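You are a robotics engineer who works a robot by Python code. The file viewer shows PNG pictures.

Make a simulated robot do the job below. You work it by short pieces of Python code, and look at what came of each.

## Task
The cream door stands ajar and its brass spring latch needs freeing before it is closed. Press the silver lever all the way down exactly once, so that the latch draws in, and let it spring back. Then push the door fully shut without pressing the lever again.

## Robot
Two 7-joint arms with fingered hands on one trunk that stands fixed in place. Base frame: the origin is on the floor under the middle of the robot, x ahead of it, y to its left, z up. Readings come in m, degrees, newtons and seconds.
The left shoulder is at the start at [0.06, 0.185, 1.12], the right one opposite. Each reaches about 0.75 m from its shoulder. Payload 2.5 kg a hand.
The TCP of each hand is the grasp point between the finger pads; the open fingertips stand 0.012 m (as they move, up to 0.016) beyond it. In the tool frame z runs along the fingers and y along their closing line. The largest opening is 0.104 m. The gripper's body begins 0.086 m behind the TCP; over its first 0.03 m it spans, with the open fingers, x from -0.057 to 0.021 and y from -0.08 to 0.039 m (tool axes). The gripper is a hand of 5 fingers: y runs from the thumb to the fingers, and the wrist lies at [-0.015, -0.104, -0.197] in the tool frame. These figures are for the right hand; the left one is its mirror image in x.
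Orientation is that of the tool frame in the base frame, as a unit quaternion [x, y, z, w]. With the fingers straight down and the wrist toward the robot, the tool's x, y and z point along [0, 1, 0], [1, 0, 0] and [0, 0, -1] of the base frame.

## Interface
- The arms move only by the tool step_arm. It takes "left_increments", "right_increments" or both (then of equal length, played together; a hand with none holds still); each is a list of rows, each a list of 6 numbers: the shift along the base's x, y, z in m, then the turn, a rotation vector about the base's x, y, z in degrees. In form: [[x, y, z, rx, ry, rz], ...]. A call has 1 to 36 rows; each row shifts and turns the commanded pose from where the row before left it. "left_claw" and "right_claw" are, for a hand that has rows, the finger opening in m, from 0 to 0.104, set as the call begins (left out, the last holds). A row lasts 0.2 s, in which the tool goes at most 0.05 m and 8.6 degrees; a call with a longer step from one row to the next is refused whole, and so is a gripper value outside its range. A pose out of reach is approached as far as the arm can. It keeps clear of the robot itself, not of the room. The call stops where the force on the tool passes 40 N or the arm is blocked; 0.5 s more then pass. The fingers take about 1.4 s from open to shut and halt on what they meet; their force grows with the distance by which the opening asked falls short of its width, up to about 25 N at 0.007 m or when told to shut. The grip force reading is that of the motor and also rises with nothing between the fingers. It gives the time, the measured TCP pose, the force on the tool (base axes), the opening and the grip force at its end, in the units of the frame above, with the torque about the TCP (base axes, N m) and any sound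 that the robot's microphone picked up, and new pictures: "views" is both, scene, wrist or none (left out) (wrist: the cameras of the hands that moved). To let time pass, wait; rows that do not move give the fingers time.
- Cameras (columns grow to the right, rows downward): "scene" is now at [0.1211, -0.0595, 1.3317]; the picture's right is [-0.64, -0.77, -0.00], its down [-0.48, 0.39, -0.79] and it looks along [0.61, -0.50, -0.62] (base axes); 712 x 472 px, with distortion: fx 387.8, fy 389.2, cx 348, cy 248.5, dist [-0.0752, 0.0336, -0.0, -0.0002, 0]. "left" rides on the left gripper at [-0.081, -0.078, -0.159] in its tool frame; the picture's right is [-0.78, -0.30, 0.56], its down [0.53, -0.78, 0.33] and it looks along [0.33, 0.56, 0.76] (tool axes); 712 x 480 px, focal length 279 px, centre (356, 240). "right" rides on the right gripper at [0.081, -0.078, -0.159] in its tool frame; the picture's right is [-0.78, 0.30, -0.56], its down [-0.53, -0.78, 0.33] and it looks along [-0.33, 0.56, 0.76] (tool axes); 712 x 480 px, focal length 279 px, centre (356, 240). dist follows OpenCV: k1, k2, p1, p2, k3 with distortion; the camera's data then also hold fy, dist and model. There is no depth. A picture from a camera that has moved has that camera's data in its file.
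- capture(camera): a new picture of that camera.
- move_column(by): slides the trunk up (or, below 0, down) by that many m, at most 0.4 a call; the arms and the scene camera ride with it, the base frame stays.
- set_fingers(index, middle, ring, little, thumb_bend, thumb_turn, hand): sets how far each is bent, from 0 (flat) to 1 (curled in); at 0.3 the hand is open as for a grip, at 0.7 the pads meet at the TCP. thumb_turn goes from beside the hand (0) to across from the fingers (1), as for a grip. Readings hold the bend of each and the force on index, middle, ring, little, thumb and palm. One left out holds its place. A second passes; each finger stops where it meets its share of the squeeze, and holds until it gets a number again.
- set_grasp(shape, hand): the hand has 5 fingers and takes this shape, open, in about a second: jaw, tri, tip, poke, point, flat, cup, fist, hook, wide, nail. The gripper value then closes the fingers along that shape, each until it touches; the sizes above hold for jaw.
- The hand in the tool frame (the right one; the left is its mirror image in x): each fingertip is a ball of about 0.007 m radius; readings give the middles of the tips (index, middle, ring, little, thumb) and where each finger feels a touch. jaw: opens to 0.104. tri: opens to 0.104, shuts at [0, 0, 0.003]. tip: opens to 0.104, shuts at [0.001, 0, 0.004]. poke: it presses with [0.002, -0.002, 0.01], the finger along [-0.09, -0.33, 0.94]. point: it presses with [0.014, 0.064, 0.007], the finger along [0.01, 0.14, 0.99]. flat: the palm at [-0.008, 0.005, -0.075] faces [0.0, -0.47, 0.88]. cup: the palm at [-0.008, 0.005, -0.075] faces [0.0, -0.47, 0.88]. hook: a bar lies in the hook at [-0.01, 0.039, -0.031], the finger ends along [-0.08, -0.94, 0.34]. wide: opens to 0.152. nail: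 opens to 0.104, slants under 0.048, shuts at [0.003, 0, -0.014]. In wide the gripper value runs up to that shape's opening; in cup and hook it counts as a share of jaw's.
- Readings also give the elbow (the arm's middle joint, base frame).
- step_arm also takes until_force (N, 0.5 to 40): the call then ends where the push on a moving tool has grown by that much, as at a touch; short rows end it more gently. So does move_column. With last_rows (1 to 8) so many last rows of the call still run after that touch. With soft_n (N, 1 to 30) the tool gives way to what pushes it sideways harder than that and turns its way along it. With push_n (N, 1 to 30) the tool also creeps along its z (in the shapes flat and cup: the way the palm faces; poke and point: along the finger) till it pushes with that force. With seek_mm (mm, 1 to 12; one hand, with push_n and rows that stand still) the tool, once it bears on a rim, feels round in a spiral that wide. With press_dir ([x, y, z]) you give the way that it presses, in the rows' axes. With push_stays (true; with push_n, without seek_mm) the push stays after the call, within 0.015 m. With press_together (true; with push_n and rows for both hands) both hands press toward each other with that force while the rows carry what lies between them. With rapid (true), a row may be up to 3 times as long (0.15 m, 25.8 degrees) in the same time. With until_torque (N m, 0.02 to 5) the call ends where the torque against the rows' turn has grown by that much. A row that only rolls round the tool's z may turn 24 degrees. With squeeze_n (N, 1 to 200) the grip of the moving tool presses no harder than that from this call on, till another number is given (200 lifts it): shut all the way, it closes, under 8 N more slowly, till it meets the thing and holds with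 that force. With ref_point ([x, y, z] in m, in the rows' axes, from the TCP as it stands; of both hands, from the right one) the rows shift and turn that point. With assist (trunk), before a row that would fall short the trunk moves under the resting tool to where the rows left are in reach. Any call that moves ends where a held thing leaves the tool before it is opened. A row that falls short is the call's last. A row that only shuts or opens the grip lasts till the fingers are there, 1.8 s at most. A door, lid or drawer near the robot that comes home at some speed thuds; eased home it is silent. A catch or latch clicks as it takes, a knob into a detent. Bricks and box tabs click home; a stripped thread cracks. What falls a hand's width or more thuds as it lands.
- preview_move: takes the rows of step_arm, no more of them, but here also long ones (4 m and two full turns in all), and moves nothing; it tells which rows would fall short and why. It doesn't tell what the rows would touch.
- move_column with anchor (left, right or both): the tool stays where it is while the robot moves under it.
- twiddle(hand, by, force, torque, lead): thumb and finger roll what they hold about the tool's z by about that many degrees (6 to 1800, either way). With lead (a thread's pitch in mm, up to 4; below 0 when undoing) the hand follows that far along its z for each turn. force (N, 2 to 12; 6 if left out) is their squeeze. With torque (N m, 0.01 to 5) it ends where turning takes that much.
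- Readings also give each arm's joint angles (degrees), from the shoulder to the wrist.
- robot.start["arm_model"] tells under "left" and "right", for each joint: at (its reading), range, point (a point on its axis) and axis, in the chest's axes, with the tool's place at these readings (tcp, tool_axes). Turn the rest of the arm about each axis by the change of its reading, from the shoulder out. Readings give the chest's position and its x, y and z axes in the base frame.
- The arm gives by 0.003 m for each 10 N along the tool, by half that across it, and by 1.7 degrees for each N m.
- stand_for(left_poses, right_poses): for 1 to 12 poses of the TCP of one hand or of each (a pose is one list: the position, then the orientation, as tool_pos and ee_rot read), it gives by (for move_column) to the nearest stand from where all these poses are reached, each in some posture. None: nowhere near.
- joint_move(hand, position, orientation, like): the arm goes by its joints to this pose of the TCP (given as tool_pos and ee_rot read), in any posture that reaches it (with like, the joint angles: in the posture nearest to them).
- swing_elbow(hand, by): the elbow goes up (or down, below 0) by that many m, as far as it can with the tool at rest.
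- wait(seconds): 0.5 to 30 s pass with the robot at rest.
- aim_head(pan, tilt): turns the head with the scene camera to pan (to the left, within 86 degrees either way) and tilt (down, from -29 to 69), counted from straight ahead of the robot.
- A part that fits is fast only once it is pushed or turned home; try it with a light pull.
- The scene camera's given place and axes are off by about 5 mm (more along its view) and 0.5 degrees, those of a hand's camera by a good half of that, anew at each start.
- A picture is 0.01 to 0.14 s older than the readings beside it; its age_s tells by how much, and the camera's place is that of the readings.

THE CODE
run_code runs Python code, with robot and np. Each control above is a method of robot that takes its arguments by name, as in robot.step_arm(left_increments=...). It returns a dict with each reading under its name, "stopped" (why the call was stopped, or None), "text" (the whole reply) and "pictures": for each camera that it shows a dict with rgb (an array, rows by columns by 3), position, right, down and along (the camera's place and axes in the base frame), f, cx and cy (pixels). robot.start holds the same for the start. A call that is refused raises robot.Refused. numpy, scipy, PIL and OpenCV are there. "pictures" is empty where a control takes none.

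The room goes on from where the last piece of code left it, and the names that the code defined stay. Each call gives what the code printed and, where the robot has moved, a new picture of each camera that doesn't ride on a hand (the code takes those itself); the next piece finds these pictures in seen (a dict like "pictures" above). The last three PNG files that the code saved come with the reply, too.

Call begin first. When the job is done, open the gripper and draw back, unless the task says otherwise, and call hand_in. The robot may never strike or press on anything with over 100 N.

Request:
begin()

```text
The code runs in /workdir/runs/start0.
time_s: 0.0
left_tool_pos: [0.3218, -0.0459, 1.2249]
left_ee_rot: [0.707, 0.708, 0.0, -0.002]
left_contact_force: [-0.8, -0.1, 0.0]
left_torque: [0.01, -0.03, -0.03]
left_grip_width: 0.1034
left_grasp_force: 0.0
left_shape: jaw
left_bend: [0.3, 0.3, 0.3, 0.3, 0.3, 0.97]
left_finger forces: [0.0, 0.0, 0.0, 0.0, 0.0, 0.1]
left_fingertips: [[-0.0057, 0.0575, 0.0023], [0.0103, 0.0592, 0.0043], [0.0282, 0.0597, -0.0002], [0.0423, 0.0574, -0.019], [0.0006, -0.0595, 0.0019]]
left_joint angles: [144.8, 10.7, -79.8, 89.7, 107.8, -103.0, 82.7]
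left_elbow: [0.211, 0.2167, 1.3409]
right_tool_pos: [0.2805, -0.4139, 1.1747]
right_ee_rot: [0.707, 0.707, 0.0, 0.0]
right_contact_force: [-0.4, -0.3, -1.2]
right_torque: [-0.01, 0.0, 0.02]
right_grip_width: 0.1039
right_grasp_force: 0.2
right_shape: jaw
right_bend: [0.3, 0.3, 0.3, 0.3, 0.3, 0.97]
right_finger forces: [0.0, 0.0, 0.0, 0.1, 0.0, 0.0]
right_fingertips: [[0.0063, 0.0577, 0.0033], [-0.0105, 0.0596, 0.0042], [-0.0283, 0.0586, 0.0001], [-0.0431, 0.0574, -0.0194], [-0.0002, -0.0593, 0.0021]]
right_joint angles: [50.0, 121.6, -12.9, 100.1, 120.6, -86.7, 1.9]
right_elbow: [-0.0347, -0.4174, 1.2261]
trunk travel left (down, up): [-0.675, 0.175]
chest position: [0.0029, -0.0027, 1.1199]
chest axes: [[1.0, -0.0002, -0.0018], [0.0002, 1.0, 0.0021], [0.0018, -0.0021, 1.0]]
head pan, tilt: [-39.5, 38.0]
at 0 s; pictures: scene
```

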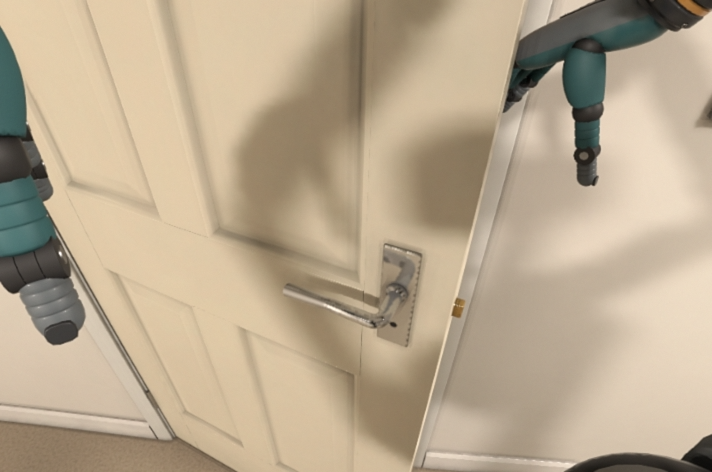

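```python
from PIL import Image
import json
s=robot.start
print(s.keys())
for k,v in s.items():
    if k not in('pictures','text'): print(k,v)
for k,v in s['pictures'].items():
    print(k,{a:b for a,b in v.items() if a!='rgb'})
P={}
for c in ['left','right','scene']:
    r=robot.capture(camera=c)
    p=r['pictures'][c]; P[c+'0']=p
    print(c,{a:b for a,b in p.items() if a!='rgb'})
    im=Image.fromarray(p['rgb']); im=im.resize((im.width*2,im.height*2),Image.LANCZOS); im.save(c+'0.png')
```

```text
dict_keys(['stopped', 'text', 'time_s', 'left_tool_pos', 'left_ee_rot', 'left_contact_force', 'left_torque', 'left_grip_width', 'left_grasp_force', 'left_shape', 'left_bend', 'left_finger forces', 'left_fingertips', 'left_joint angles', 'left_elbow', 'right_tool_pos', 'right_ee_rot', 'right_contact_force', 'right_torque', 'right_grip_width', 'right_grasp_force', 'right_shape', 'right_bend', 'right_finger forces', 'right_fingertips', 'right_joint angles', 'right_elbow', 'trunk travel left (down, up)', 'chest position', 'chest axes', 'head pan, tilt', 'pictures', 'arm_model'])
stopped None
time_s 0.0
left_tool_pos [0.3218, -0.0459, 1.2249]
left_ee_rot [0.707, 0.708, 0.0, -0.002]
left_contact_force [-0.8, -0.1, 0.0]
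left_torque [0.01, -0.03, -0.03]
left_grip_width 0.1034
left_grasp_force 0.0
left_shape jaw
left_bend [0.3, 0.3, 0.3, 0.3, 0.3, 0.97]
left_finger forces [0.0, 0.0, 0.0, 0.0, 0.0, 0.1]
left_fingertips [[-0.0057, 0.0575, 0.0023], [0.0103, 0.0592, 0.0043], [0.0282, 0.0597, -0.0002], [0.0423, 0.0574, -0.019], [0.0006, -0.0595, 0.0019]]
left_joint angles [144.8, 10.7, -79.8, 89.7, 107.8, -103.0, 82.7]
left_elbow [0.211, 0.2167, 1.3409]
right_tool_pos [0.2805, -0.4139, 1.1747]
right_ee_rot [0.707, 0.707, 0.0, 0.0]
right_contact_force [-0.4, -0.3, -1.2]
right_torque [-0.01, 0.0, 0.02]
right_grip_width 0.1039
right_grasp_force 0.2
right_shape jaw
right_bend [0.3, 0.3, 0.3, 0.3, 0.3, 0.97]
right_finger forces [0.0, 0.0, 0.0, 0.1, 0.0, 0.0]
right_fingertips [[0.0063, 0.0577, 0.0033], [-0.0105, 0.0596, 0.0042], [-0.0283, 0.0586, 0.0001], [-0.0431, 0.0574, -0.0194], [-0.0002, -0.0593, 0.0021]]
right_joint angles [50.0, 121.6, -12.9, 100.1, 120.6, -86.7, 1.9]
right_elbow [-0.0347, -0.4174, 1.2261]
trunk travel left (down, up) [-0.675, 0.175]
chest position [0.0029, -0.0027, 1.1199]
chest axes [[1.0, -0.0002, -0.0018], [0.0002, 1.0, 0.0021], [0.0018, -0.0021, 1.0]]
head pan, tilt [-39.5, 38.0]
arm_model {'left': {'at': [144.79, 10.73, -79.78, 89.71, 107.84, -103.03, 82.66], 'range': [[-66.0, 170.0], [-23.0, 147.0], [-147.0, 147.0], [2.0, 144.0], [-164.0, 164.0], [-115.0, 115.0], [-172.0, 172.0]], 'point': [[0.058, 0.1272, -0.0002], [0.058, 0.1874, -0.0003], [0.1038, 0.2026, 0.0647], [0.2098, 0.2188, 0.2217], [0.2181, 0.1438, 0.2588], [0.2116, -0.0236, 0.3035], [0.2449, -0.0237, 0.2597]], 'axis': [[0.0, -1.0, 0.0021], [-0.8181, 0.0012, 0.5751], [-0.5651, -0.1878, -0.8034], [0.8241, -0.1756, -0.5386], [0.037, 0.9654, -0.2581], [-0.7906, -0.1297, -0.5985], [-0.6038, 0.0027, 0.7971]], 'slides':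 [False, False, False, False, False, False, False], 'tcp': [0.3166, -0.0392, 0.1066], 'tool_axes': [[0.0001, 1.0, -0.0033], [1.0, -0.0001, 0.0025], [0.0025, -0.0033, -1.0]]}, 'right': {'at': [49.98, 121.64, -12.88, 100.14, 120.56, -86.72, 1.95], 'range': [[-66.0, 170.0], [-23.0, 147.0], [-147.0, 147.0], [2.0, 144.0], [-164.0, 164.0], [-115.0, 115.0], [-172.0, 172.0]], 'point': [[0.058, -0.1224, 0.0003], [0.058, -0.1826, 0.0005], [0.0254, -0.2515, 0.0279], [-0.0352, -0.4146, 0.1044], [0.0273, -0.4288, 0.1587], [0.1712, -0.4226, 0.2552], [0.2044, -0.4228, 0.2114]], 'axis': [[0.0, -1.0, 0.0021], [-0.6417, -0.0016, -0.7669], [-0.4023, -0.8506, 0.3384], [-0.4935, 0.5129, 0.7025], [0.8299, 0.0359, 0.5568], [0.0268, -0.9993, 0.0247], [0.6039, -0.0035, -0.7971]], 'slides': [False, False, False, False, False, False, False], 'tcp': [0.2762, -0.4085, 0.0582], 'tool_axes': [[0.0003, 1.0, -0.0041], [1.0, -0.0003, 0.0026], [0.0026, -0.0041, -1.0]]}}
scene {'position': array([ 0.1211, -0.0595,  1.3317]), 'right': array([-6.360e-01, -7.717e-01, -5.000e-04]), 'down': array([-0.477 ,  0.3936, -0.7858]), 'along': array([ 0.6066, -0.4996, -0.6184]), 'f': 387.8, 'cx': 348.0, 'cy': 248.5, 'fy': 389.2, 'dist': array([-0.0752,  0.0336, -0.    , -0.0002,  0.    ]), 'model': 'radial', 'age_s': 0.047}
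right {'position': array([ 0.2026, -0.3328,  1.3331]), 'right': array([ 0.2984, -0.7756,  0.5563]), 'down': array([-0.7766, -0.5361, -0.3309]), 'along': array([ 0.5548, -0.3333, -0.7623]), 'f': 278.8, 'cx': 356.0, 'cy': 240.0, 'age_s': 0.053}
left {'position': array([ 0.2428, -0.1255,  1.385 ]), 'right': array([-0.2967, -0.7746, -0.5585]), 'down': array([-0.7769,  0.5359, -0.3305]), 'along': array([ 0.5554,  0.3358, -0.7608]), 'f': 278.8, 'cx': 356.0, 'cy': 240.0, 'age_s': 0.052}
left {'position': array([ 0.2428, -0.1255,  1.385 ]), 'right': array([-0.2967, -0.7746, -0.5585]), 'down': array([-0.7769,  0.5359, -0.3305]), 'along': array([ 0.5554,  0.3358, -0.7608]), 'f': 278.8, 'cx': 356.0, 'cy': 240.0, 'age_s': 0.052}
right {'position': array([ 0.2026, -0.3328,  1.3331]), 'right': array([ 0.2984, -0.7756,  0.5563]), 'down': array([-0.7766, -0.5361, -0.3309]), 'along': array([ 0.5548, -0.3333, -0.7623]), 'f': 278.8, 'cx': 356.0, 'cy': 240.0, 'age_s': 0.053}
scene {'position': array([ 0.1211, -0.0595,  1.3317]), 'right': array([-6.360e-01, -7.717e-01, -5.000e-04]), 'down': array([-0.477 ,  0.3936, -0.7858]), 'along': array([ 0.6066, -0.4996, -0.6184]), 'f': 387.8, 'cx': 348.0, 'cy': 248.5, 'fy': 389.2, 'dist': array([-0.0752,  0.0336, -0.    , -0.0002,  0.    ]), 'model': 'radial', 'age_s': 0.047}
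at 0 s; pictures: left0.png, right0.png, scene0.png
```

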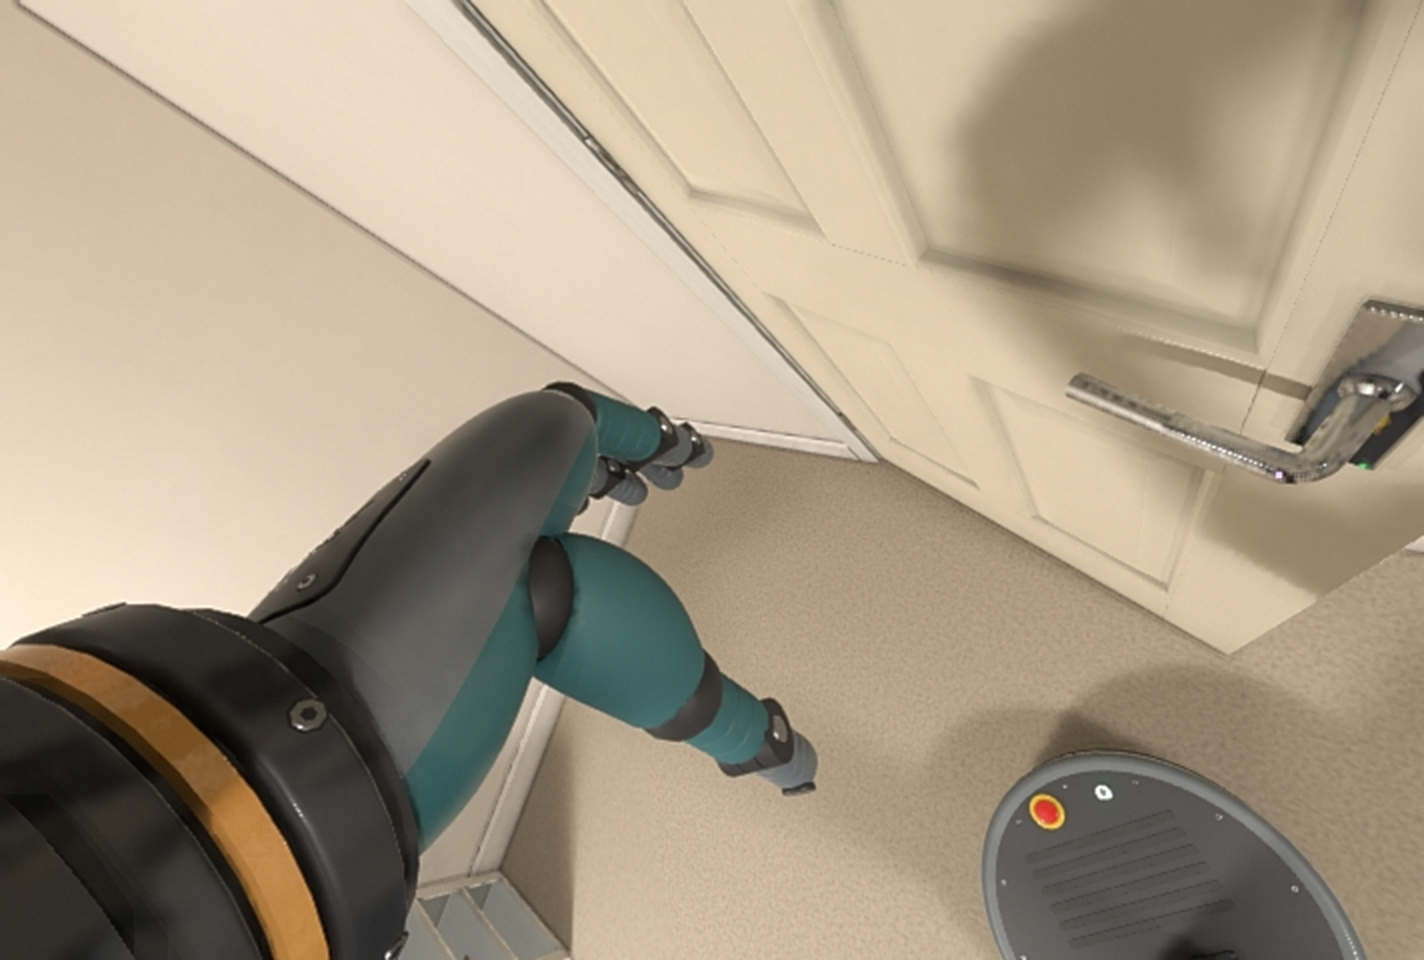

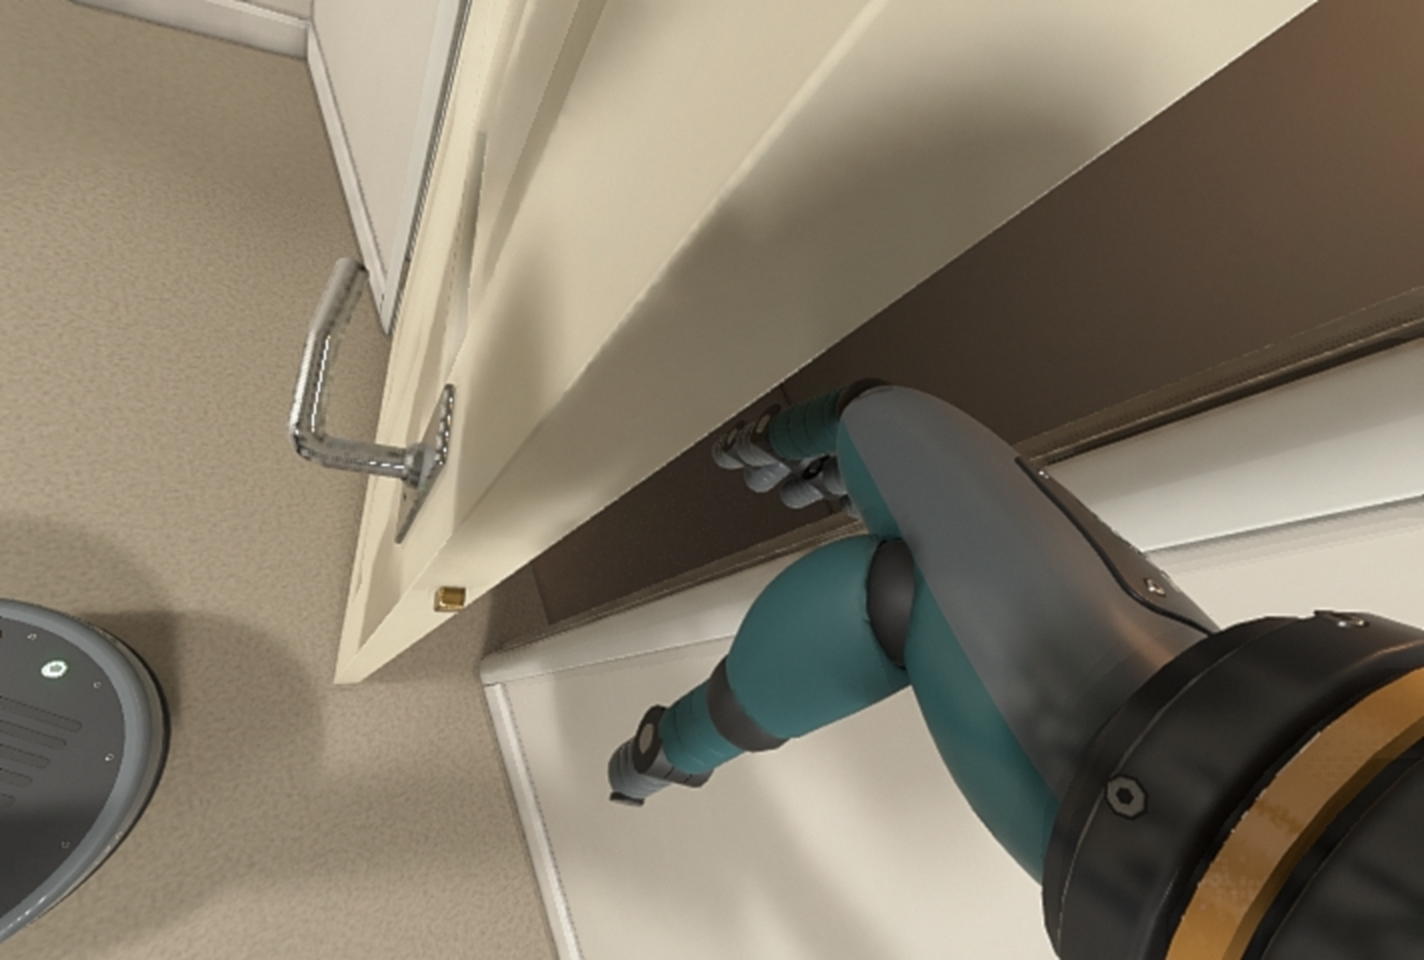

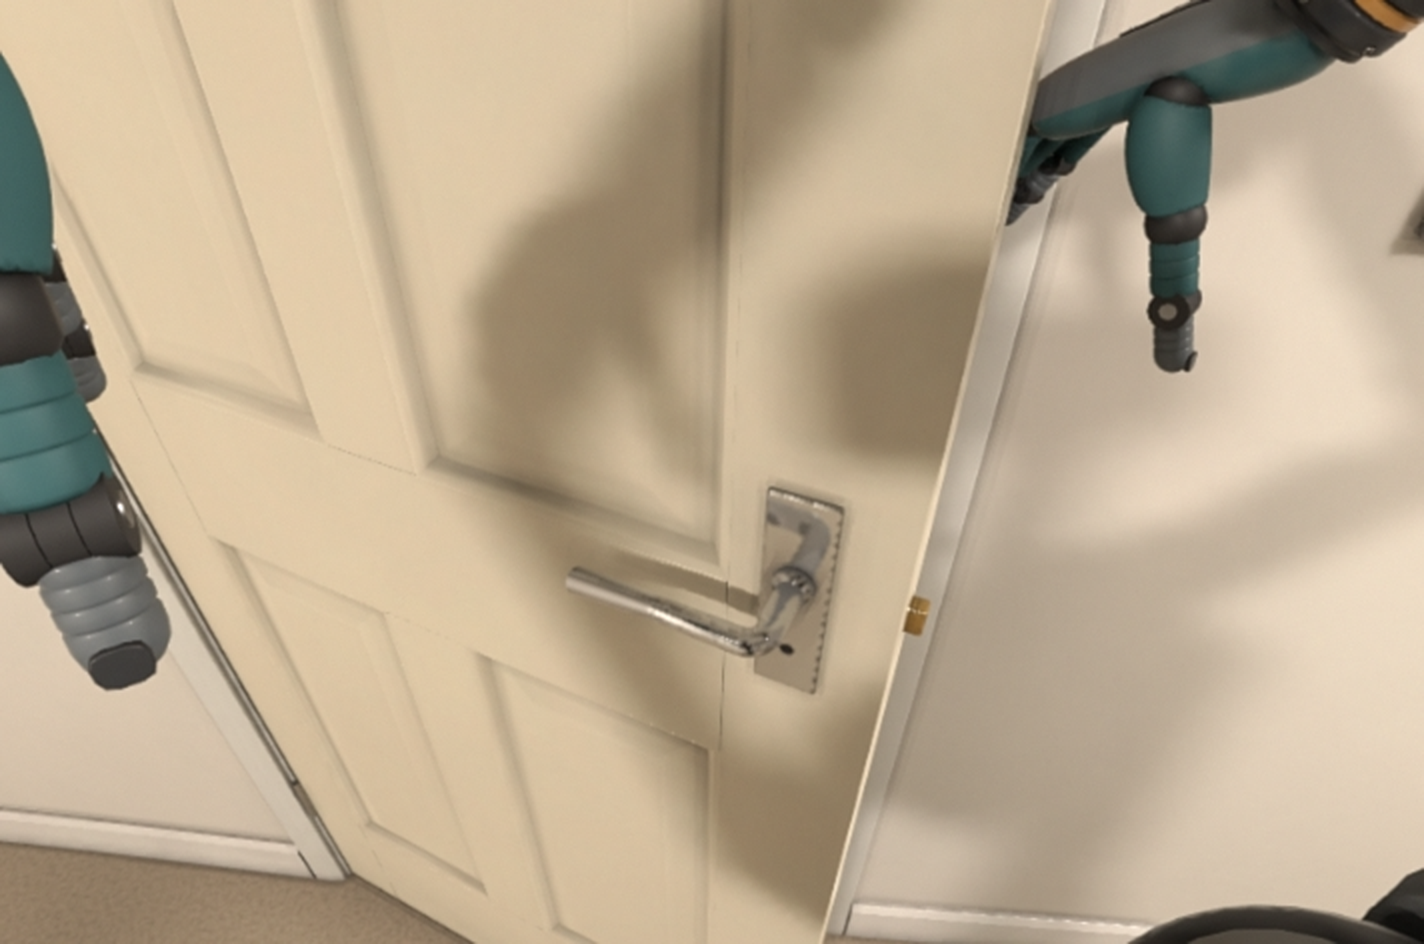

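```python
import cv2
from scipy.spatial.transform import Rotation as R
np.set_printoptions(precision=4,suppress=True)
def ray(p,u,v,sc=1):
    u=(u+0.5)/sc-0.5; v=(v+0.5)/sc-0.5
    if 'dist' in p:
        K=np.array([[p['f'],0,p['cx']],[0,p['fy'],p['cy']],[0,0,1]])
        x,y=cv2.undistortPoints(np.array([[[u,v]]],float),K,np.array(p['dist']))[0,0]
    else:
        x=(u-p['cx'])/p['f']; y=(v-p['cy'])/p['f']
    d=x*np.array(p['right'])+y*np.array(p['down'])+np.array(p['along'])
    return np.array(p['position']),d/np.linalg.norm(d)
def tri(rs):
    A=np.zeros((3,3));b=np.zeros(3)
    for o,d in rs:
        M=np.eye(3)-np.outer(d,d);A+=M;b+=M@o
    x=np.linalg.solve(A,b)
    return x,[round(float(np.linalg.norm(np.cross(x-o,d))),4) for o,d in rs]
def onz(r,z):
    o,d=r; return o+d*(z-o[2])/d[2]
def proj(p,X):
    X=np.atleast_2d(X)-p['position']
    c=np.stack([X@p['right'],X@p['down'],X@p['along']],1)
    x=c[:,0]/c[:,2];y=c[:,1]/c[:,2]
    if 'dist' in p:
        r2=x*x+y*y;k=1+p['dist'][0]*r2+p['dist'][1]*r2*r2
        return np.stack([p['f']*x*k+p['cx'],p['fy']*y*k+p['cy']],1)
    return np.stack([p['f']*x+p['cx'],p['f']*y+p['cy']],1)
L,Rr,S=P['left0'],P['right0'],P['scene0']
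pts={'tip':[(L,1075,385),(Rr,350,265),(S,572,578)],
'elbow':[(L,1295,468),(Rr,305,445),(S,752,643)],
'collar':[(L,1375,392),(Rr,418,466),(S,793,583)],
'latch':[(Rr,450,599),(S,917,615)],
'freebot':[(L,1228,654),(Rr,335,683)],
'hingebot':[(L,880,462),(Rr,388,335),(S,350,876)],
'platetopL':[(L,1368,302),(Rr,450,385),(S,769,488)],
'framebot':[(Rr,483,683),(S,830,935)],
}
for k,v in pts.items():
    rs=[ray(p,u,w,2) for p,u,w in v]
    print(k,*tri(rs), [onz(r,0) for r in rs] if 'bot' in k else '')
print(onz(ray(S,0,840,2),0),onz(ray(S,300,875,2),0),onz(ray(S,850,935,2),0))
print(onz(ray(Rr,306,58,2),0),onz(ray(Rr,555,955,2),0),onz(ray(L,640,520,2),0),onz(ray(L,500,872,2),0))
```

```text
tip [ 0.4143 -0.2123  1.0173] [0.0027, 0.0018, 0.0038] 
elbow [ 0.3134 -0.2585  1.0158] [0.0021, 0.0039, 0.0021] 
collar [ 0.3301 -0.305   1.0181] [0.0003, 0.0019, 0.0019] 
latch [ 0.2793 -0.3577  0.9987] [0.0005, 0.0005] 
freebot [ 0.2791 -0.3363  0.0196] [0.0027, 0.0027] [array([ 0.2823, -0.3398,  0.    ]), array([ 0.2775, -0.3359,  0.    ])]
hingebot [0.9681 0.0038 0.0298] [0.0035, 0.0038, 0.004] [array([0.9855, 0.0033, 0.    ]), array([0.9811, 0.0112, 0.    ]), array([0.9907, 0.0084, 0.    ])]
platetopL [ 0.3492 -0.2997  1.078 ] [0.0004, 0.002, 0.0019] 
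framebot [ 0.3968 -0.5894 -0.0476] [0.0084, 0.0084] [array([ 0.3825, -0.5832,  0.    ]), array([ 0.395 , -0.5685,  0.    ])]
[1.4592 0.4903 0.    ] [1.0474 0.0773 0.    ] [ 0.3737 -0.5937  0.    ]
[1.5482 0.5951 0.    ] [-0.0087 -0.966   0.    ] [1.2918 0.798  0.    ] [0.4612 1.663  0.    ]
at 0 s; pictures: none, as the robot has not moved
```

```python
def save(p,name,sc=2,crop=None):
    im=Image.fromarray(p['rgb'])
    if crop: im=im.crop(crop)
    im=im.resize((int(im.width*sc),int(im.height*sc)),Image.LANCZOS); im.save(name+'.png')
for nm,(pan,tilt) in {'hA':(-75,20),'hB':(5,25),'hC':(-40,55)}.items():
    r=robot.aim_head(pan=pan,tilt=tilt); P[nm]=r['pictures']['scene']; save(P[nm],nm)
r=robot.aim_head(pan=-39.5,tilt=38)
print(r['text'])
```

```text
time_s: 6.1
left_tool_pos: [0.3216, -0.0459, 1.2246]
left_ee_rot: [0.707, 0.708, 0.0, -0.002]
left_contact_force: [-0.1, 0.7, 0.1]
left_torque: [0.03, 0.0, -0.02]
left_grip_width: 0.1034
left_grasp_force: 0.0
left_shape: jaw
left_bend: [0.3, 0.3, 0.3, 0.3, 0.3, 0.97]
left_finger forces: [0.0, 0.0, 0.1, 0.0, 0.0, 0.0]
left_fingertips: [[-0.0057, 0.0575, 0.0023], [0.0103, 0.0592, 0.0043], [0.0282, 0.0597, -0.0002], [0.0423, 0.0574, -0.019], [0.0006, -0.0595, 0.0019]]
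left_joint angles: [144.8, 10.7, -79.8, 89.7, 107.9, -103.1, 82.7]
left_elbow: [0.211, 0.2167, 1.3409]
right_tool_pos: [0.2806, -0.4139, 1.1744]
right_ee_rot: [0.707, 0.707, 0.001, -0.001]
right_contact_force: [-0.1, -0.7, -0.1]
right_torque: [0.01, 0.02, 0.0]
right_grip_width: 0.1039
right_grasp_force: 0.1
right_shape: jaw
right_bend: [0.3, 0.3, 0.3, 0.3, 0.3, 0.97]
right_finger forces: [0.1, 0.0, 0.0, 0.0, 0.0, 0.0]
right_fingertips: [[0.0063, 0.0577, 0.0033], [-0.0105, 0.0596, 0.0042], [-0.0283, 0.0586, 0.0001], [-0.0431, 0.0574, -0.0194], [-0.0002, -0.0593, 0.0021]]
right_joint angles: [50.0, 121.6, -12.9, 100.1, 120.6, -86.7, 2.0]
right_elbow: [-0.0309, -0.4176, 1.224]
trunk travel left (down, up): [-0.675, 0.175]
chest position: [0.0029, -0.0027, 1.1199]
chest axes: [[1.0, 0.0, -0.0018], [0.0, 1.0, 0.0021], [0.0018, -0.0021, 1.0]]
head pan, tilt: [-39.5, 38.0]
at 6 s; pictures: scene, hA.png, hB.png, hC.png
```

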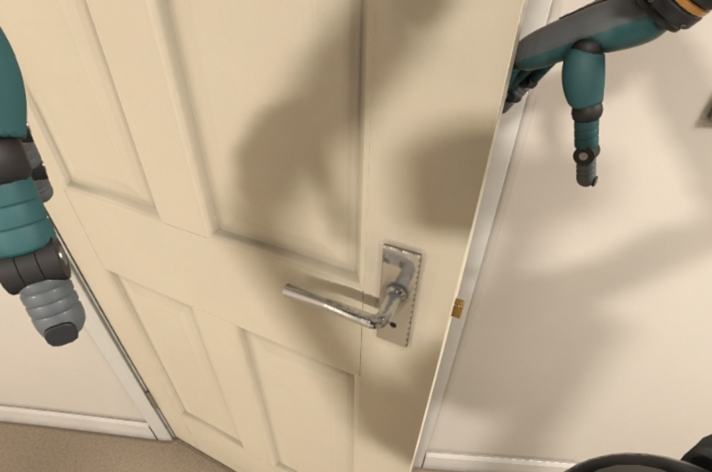

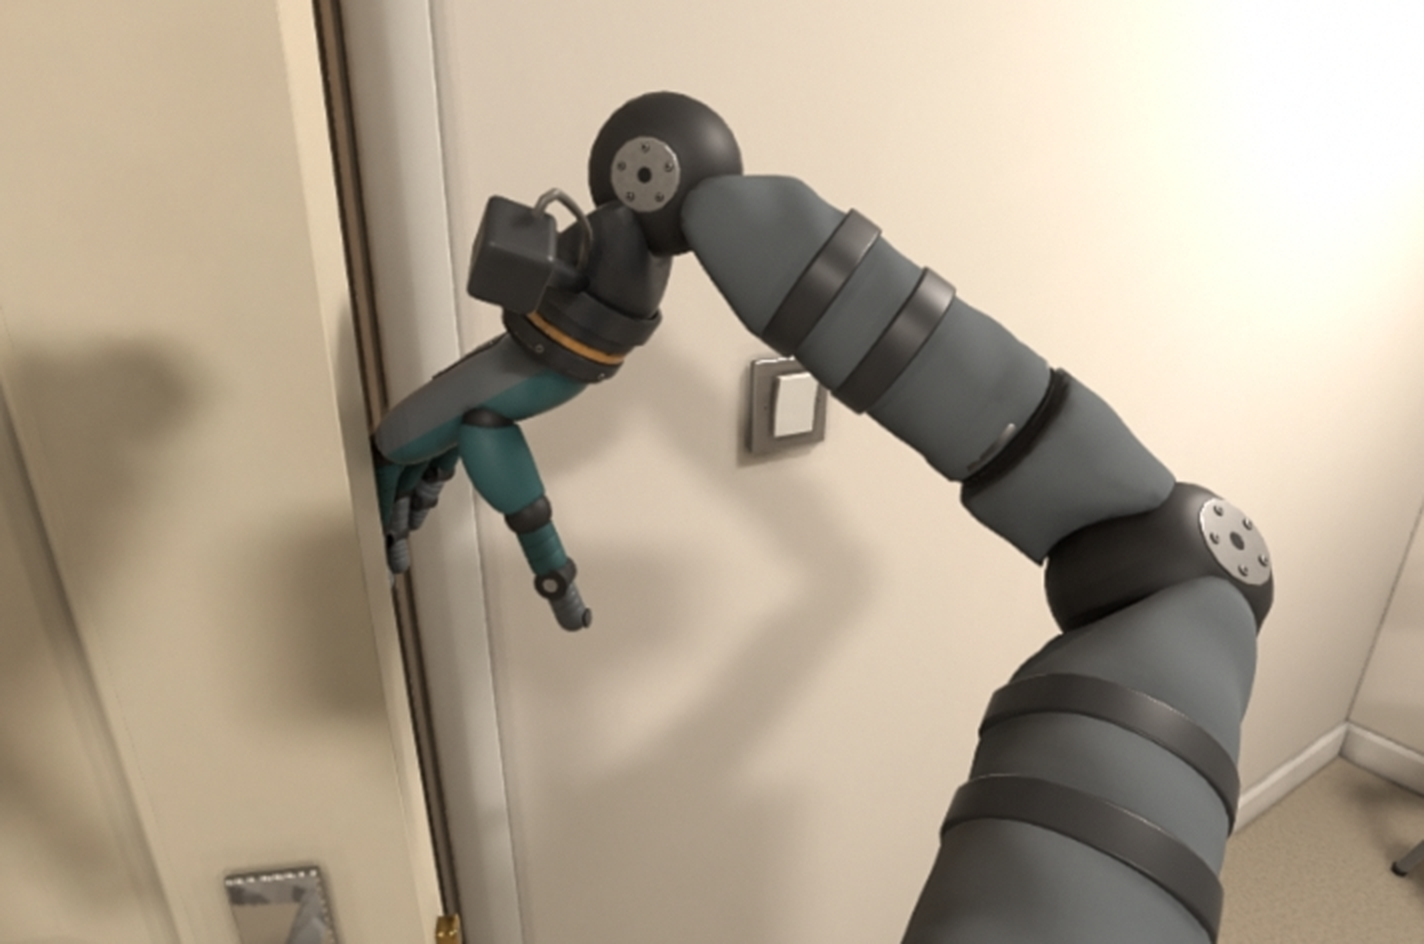

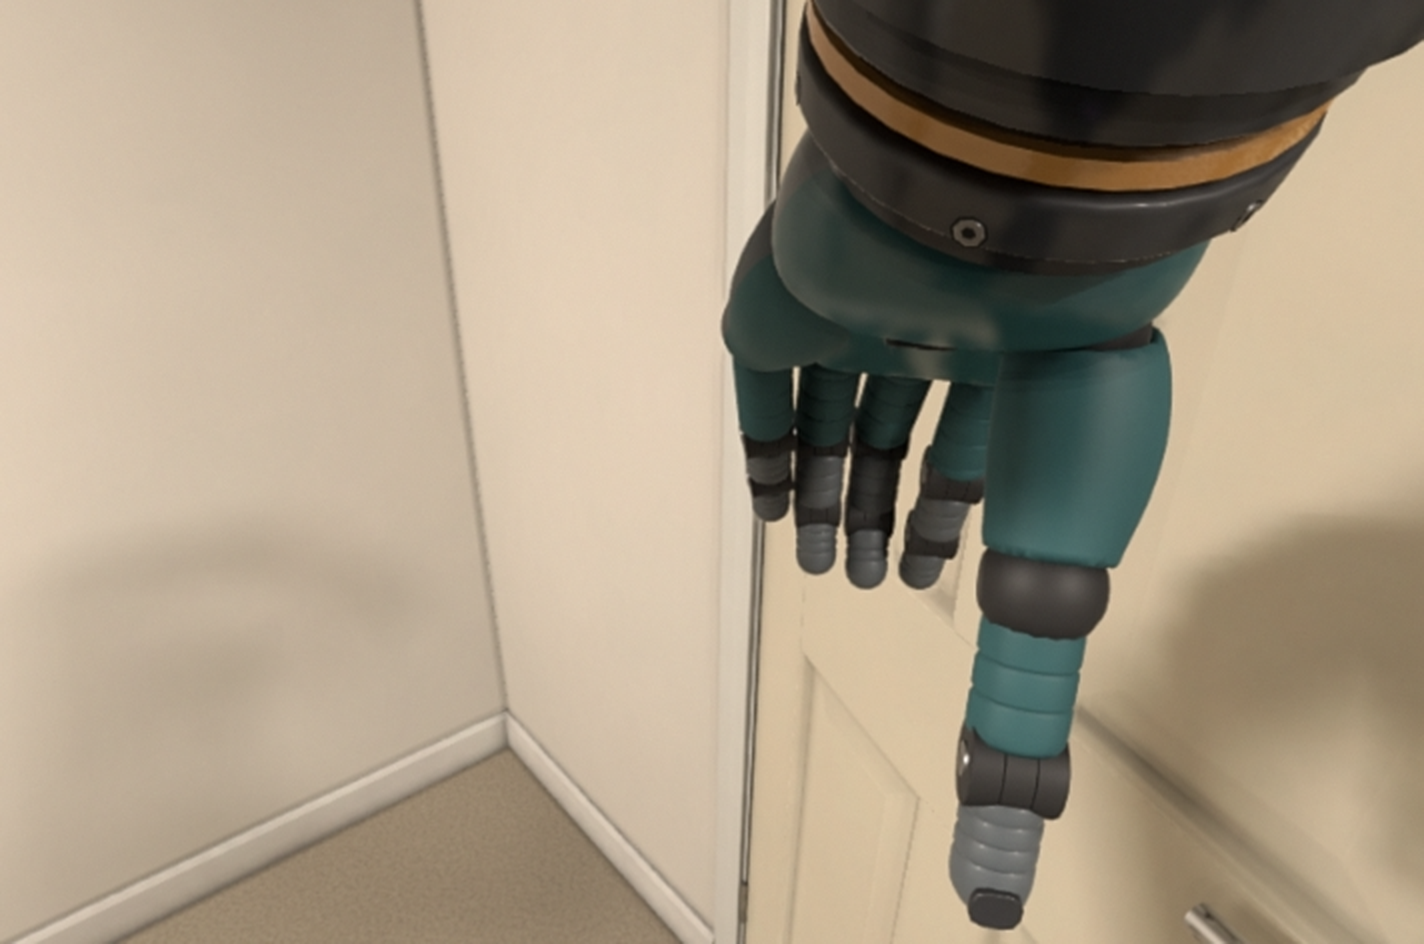

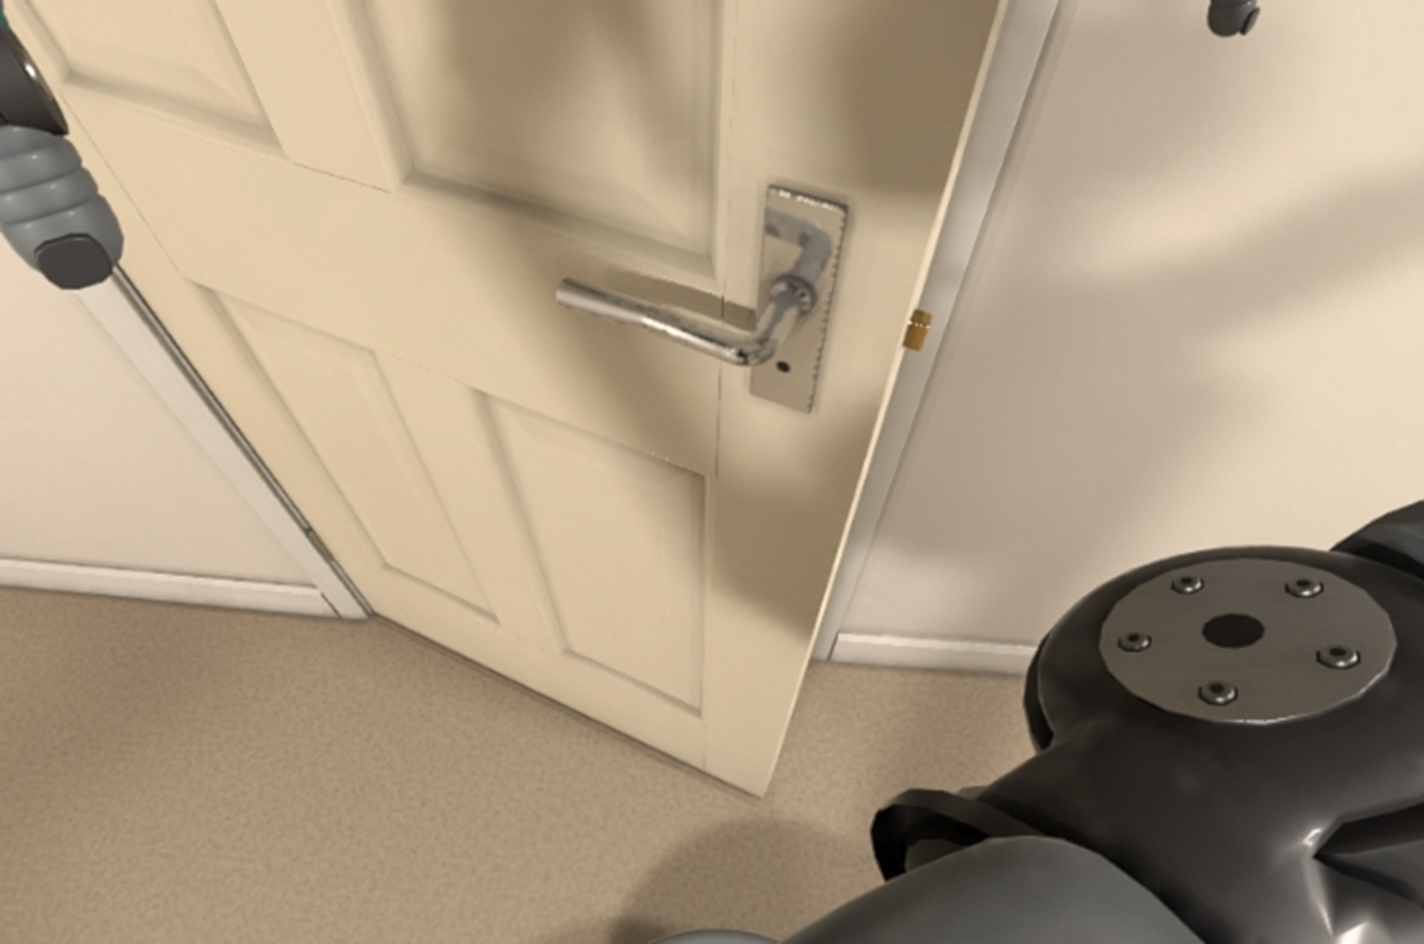

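```python
up=np.array([0,0,1.])
a=np.array([0.897,0.441,0]);a/=np.linalg.norm(a); n=np.cross(up,a); f=-n
print(n)
state=r
def pose(h,st=None):
    st=st or state
    return np.array(st[h+'_tool_pos']),R.from_quat(st[h+'_ee_rot'])
def rows_to(p0,R0,p1,R1,step=0.03,ang=6,nmin=1):
    dp=np.array(p1)-p0; rv=(R1*R0.inv()).as_rotvec(degrees=True)
    k=max(nmin,int(np.ceil(max(np.linalg.norm(dp)/step,np.linalg.norm(rv)/ang))))
    return [list(map(float,np.r_[dp/k,rv/k]))]*k
def RL(t):
    t=np.radians(t); z=f*np.cos(t)-up*np.sin(t); y=up*np.cos(t)+f*np.sin(t)
    return R.from_matrix(np.stack([np.cross(y,z),y,z],1))
piv=np.array([0.3134,-0.2585,1.0165])
Rt=RL(12)
lev_tool=np.array([0.010,0.043,-0.015])
p_touch=piv+a*0.078-Rt.apply(lev_tool)
p_pre=p_touch+n*0.08+up*0.025
print(p_touch,p_pre)
p0,R0=pose('left')
rows=rows_to(p0,R0,p_pre,Rt)
print(len(rows))
print(robot.preview_move(left_increments=rows)['text'])
rows2=rows+rows_to(p_pre,Rt,p_touch,Rt,step=0.05)
pp=p_touch
for k in range(1,7):
    Q=R.from_rotvec(n*np.radians(8.5*k)); q=piv+Q.apply(p_touch-piv)
    rows2.append(list(map(float,np.r_[q-pp,n*8.5])));pp=q
print(robot.preview_move(left_increments=rows2)['text'])
print(robot.preview_move(right_increments=[[-0.02,-0.008,0,0,0,0]]*3)['text'])
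```

```text
[-0.4412  0.8974  0.    ]
[ 0.377  -0.2336  0.9713] [ 0.3417 -0.1618  0.9963]
17
left hand would fall short: row 2, 3, 4, 5, 6, 7, 8, 9, 10, 11, 12, 13, 14, 15, 16, 17 (row 2: the arm would meet the robot's body; short by 0.008 m and 3.0 degrees; another posture of the arm reaches the last pose; with assist the robot looks for a place from which the rows are in reach)
left fingertips at the last pose, as now bent (base frame): [[0.341, -0.175, 1.054], [0.357, -0.168, 1.055], [0.371, -0.158, 1.057], [0.376, -0.134, 1.058], [0.336, -0.15, 0.94]]
left hand would fall short: row 2, 3, 4, 5, 6, 7, 8, 9, 10, 11, 12, 13, 14, 15, 16, 17 (row 2: the arm would meet the robot's body; short by 0.008 m and 3.0 degrees; another posture of the arm reaches the last pose; with assist the robot looks for a place from which the rows are in reach)
left fingertips at the last pose, as now bent (base frame): [[0.363, -0.253, 0.977], [0.374, -0.249, 0.964], [0.383, -0.241, 0.952], [0.384, -0.219, 0.941], [0.276, -0.268, 0.9]]
every row is in reach
right fingertips at the last pose, as now bent (base frame): [[0.277, -0.43, 1.173], [0.278, -0.447, 1.172], [0.278, -0.464, 1.176], [0.276, -0.479, 1.195], [0.16, -0.436, 1.174]]
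at 6 s; pictures: scene
```

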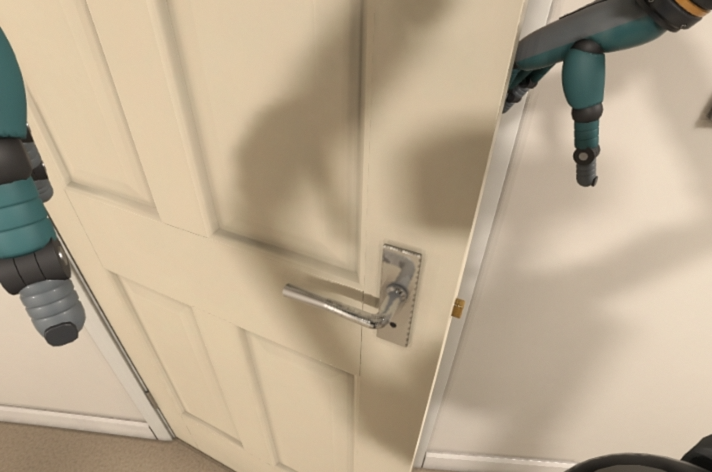

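```python
def arc_rows(p,dth,k,piv,axis):
    out=[];pp=np.array(p)
    for i in range(1,k+1):
        q=piv+R.from_rotvec(axis*np.radians(dth*i)).apply(p-piv)
        out.append(list(map(float,np.r_[q-pp,axis*dth])));pp=q
    return out
for wp in [(0.42,0.03,1.10),(0.42,0.0,1.0),(0.45,0.05,1.0),(0.40,0.08,1.0)]:
    wp=np.array(wp)
    rows=rows_to(p0,R0,wp,R0,step=0.05)+rows_to(wp,R0,p_pre,Rt,step=0.05,ang=8.5)
    rows2=rows+rows_to(p_pre,Rt,p_touch,Rt,step=0.05)+arc_rows(p_touch,8.5,6,piv,n)
    print(wp,len(rows),len(rows2),robot.preview_move(left_increments=rows2)['text'])
```

```text
[0.42 0.03 1.1 ] 16 24 left hand would fall short: row 10, 11 (row 10: joint 4 at its end (1 is at the shoulder); short by 0.007 m and 3.0 degrees; another posture of the arm reaches the last pose; with assist the robot looks for a place from which the rows are in reach)
left fingertips at the last pose, as now bent (base frame): [[0.363, -0.253, 0.977], [0.374, -0.25, 0.964], [0.383, -0.241, 0.952], [0.384, -0.219, 0.941], [0.276, -0.269, 0.9]]
[0.42 0.   1.  ] 17 25 every row is in reach
left fingertips at the last pose, as now bent (base frame): [[0.363, -0.253, 0.976], [0.374, -0.25, 0.964], [0.383, -0.241, 0.952], [0.384, -0.219, 0.94], [0.276, -0.269, 0.9]]
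[0.45 0.05 1.  ] 18 26 every row is in reach
left fingertips at the last pose, as now bent (base frame): [[0.363, -0.254, 0.976], [0.374, -0.25, 0.964], [0.383, -0.241, 0.952], [0.384, -0.22, 0.941], [0.276, -0.269, 0.9]]
[0.4  0.08 1.  ] 18 26 left hand would fall short: row 10, 11, 12, 13, 14, 15, 16, 17, 18 (row 10: joint 4 at its end (1 is at the shoulder); short by 0.021 m and 8.0 degrees; another posture of the arm reaches the last pose; with assist the robot looks for a place from which the rows are in reach)
left fingertips at the last pose, as now bent (base frame): [[0.363, -0.254, 0.976], [0.373, -0.25, 0.964], [0.383, -0.241, 0.952], [0.383, -0.22, 0.941], [0.275, -0.269, 0.9]]
at 6 s; pictures: scene
```

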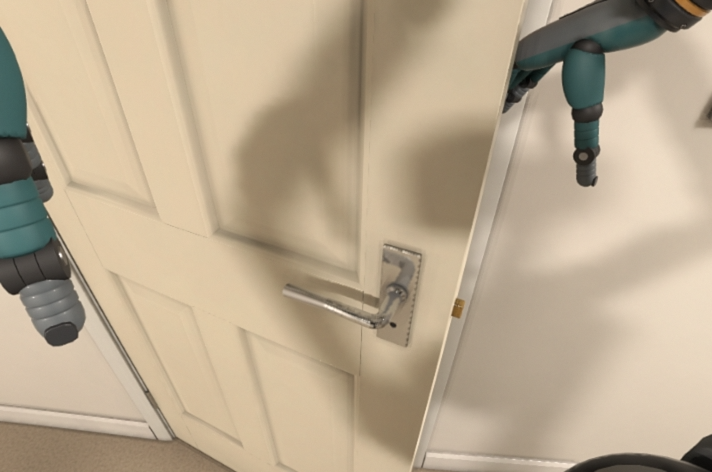

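```python
def show(r,h):
    print('t',r['time_s'],'stopped',r['stopped'],'| pos',r[h+'_tool_pos'],'q',r[h+'_ee_rot'],'F',r[h+'_contact_force'],'T',r[h+'_torque'],'ff',r[h+'_finger forces'],'J',r[h+'_joint angles'],'elb',r[h+'_elbow'],[ (k,v) for k,v in r.items() if 'sound' in k or 'heard' in k])
state=robot.step_arm(right_increments=[[-0.015,-0.006,0,0,0,0]]*4,until_force=8); show(state,'right')
p0,R0=pose('left')
wp=np.array([0.43,0.01,1.0])
rows=rows_to(p0,R0,wp,R0,step=0.03)
state=robot.step_arm(left_increments=rows); show(state,'left')
p0,R0=pose('left')
rows=rows_to(p0,R0,p_pre,Rt,step=0.03,ang=6)
pv=robot.preview_move(left_increments=rows)['text'];print(pv)
if 'every row' in pv:
    state=robot.step_arm(left_increments=rows); show(state,'left')
for c in ['left','right']:
    P[c+'1']=robot.capture(camera=c)['pictures'][c]; save(P[c+'1'],c+'1')
print(state['text'])
```

```text
t 9.2 stopped None | pos [0.2196, -0.4379, 1.1763] q [0.708, 0.707, 0.001, -0.001] F [-0.2, 0.7, 0.8] T [0.01, 0.02, -0.03] ff [0.1, 0.0, 0.0, 0.1, 0.0, 0.0] J [65.2, 125.7, -22.9, 99.2, 122.2, -94.1, -5.4] elb [-0.0684, -0.4091, 1.2004] []
t 12.1 stopped None | pos [0.4277, 0.0108, 0.9995] q [0.707, 0.708, 0.0, -0.002] F [0.5, 0.6, 0.1] T [0.02, 0.0, 0.03] ff [0.1, 0.0, 0.1, 0.0, 0.0, 0.0] J [119.8, 23.8, -104.1, 115.4, 76.5, -77.7, 93.8] elb [0.2849, 0.2768, 1.2423] []
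every row is in reach
left fingertips at the last pose, as now bent (base frame): [[0.343, -0.177, 1.053], [0.359, -0.17, 1.054], [0.372, -0.16, 1.056], [0.377, -0.136, 1.057], [0.337, -0.152, 0.939]]
t 15.9 stopped None | pos [0.3428, -0.1615, 0.9964] q [0.757, 0.177, 0.143, 0.612] F [-0.1, 0.9, -0.2] T [0.0, -0.01, 0.02] ff [0.0, 0.1, 0.0, 0.1, 0.0, 0.0] J [80.8, 17.9, -125.7, 117.1, -74.6, -69.3, 137.9] elb [0.3198, 0.2549, 1.069] []
time_s: 15.9
left_tool_pos: [0.3428, -0.1615, 0.9964]
left_ee_rot: [0.757, 0.177, 0.143, 0.612]
left_contact_force: [-0.1, 0.9, -0.2]
left_torque: [0.0, -0.01, 0.02]
left_grip_width: 0.1039
left_grasp_force: 0.1
left_shape: jaw
left_bend: [0.3, 0.3, 0.3, 0.3, 0.3, 0.97]
left_finger forces: [0.0, 0.1, 0.0, 0.1, 0.0, 0.0]
left_fingertips: [[-0.0057, 0.0575, 0.0023], [0.0103, 0.0592, 0.0043], [0.0282, 0.0597, -0.0002], [0.0423, 0.0574, -0.019], [0.0006, -0.0595, 0.0019]]
left_joint angles: [80.8, 17.9, -125.7, 117.1, -74.6, -69.3, 137.9]
left_elbow: [0.3198, 0.2549, 1.069]
right_tool_pos: [0.2203, -0.4392, 1.1761]
right_ee_rot: [0.707, 0.707, 0.001, -0.001]
right_contact_force: [-0.2, -0.8, -0.7]
right_torque: [0.02, -0.01, 0.0]
right_grip_width: 0.1039
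right_grasp_force: 0.0
right_shape: jaw
right_bend: [0.3, 0.3, 0.3, 0.3, 0.3, 0.97]
right_finger forces: [0.1, 0.0, 0.1, 0.0, 0.0, 0.0]
right_fingertips: [[0.0063, 0.0577, 0.0033], [-0.0105, 0.0596, 0.0042], [-0.0283, 0.0586, 0.0001], [-0.0431, 0.0574, -0.0194], [-0.0002, -0.0593, 0.0021]]
right_joint angles: [64.9, 125.6, -22.7, 99.0, 122.2, -94.1, -5.4]
right_elbow: [-0.0681, -0.4104, 1.1987]
left joints allow a turn about the tool's z of: [220.0, -140.0]
trunk travel left (down, up): [-0.675, 0.175]
chest position: [0.0032, -0.0027, 1.1199]
chest axes: [[1.0, 0.0, -0.002], [0.0, 1.0, 0.0022], [0.002, -0.0022, 1.0]]
head pan, tilt: [-39.5, 38.0]
at 16 s; pictures: scene, left1.png, right1.png
```

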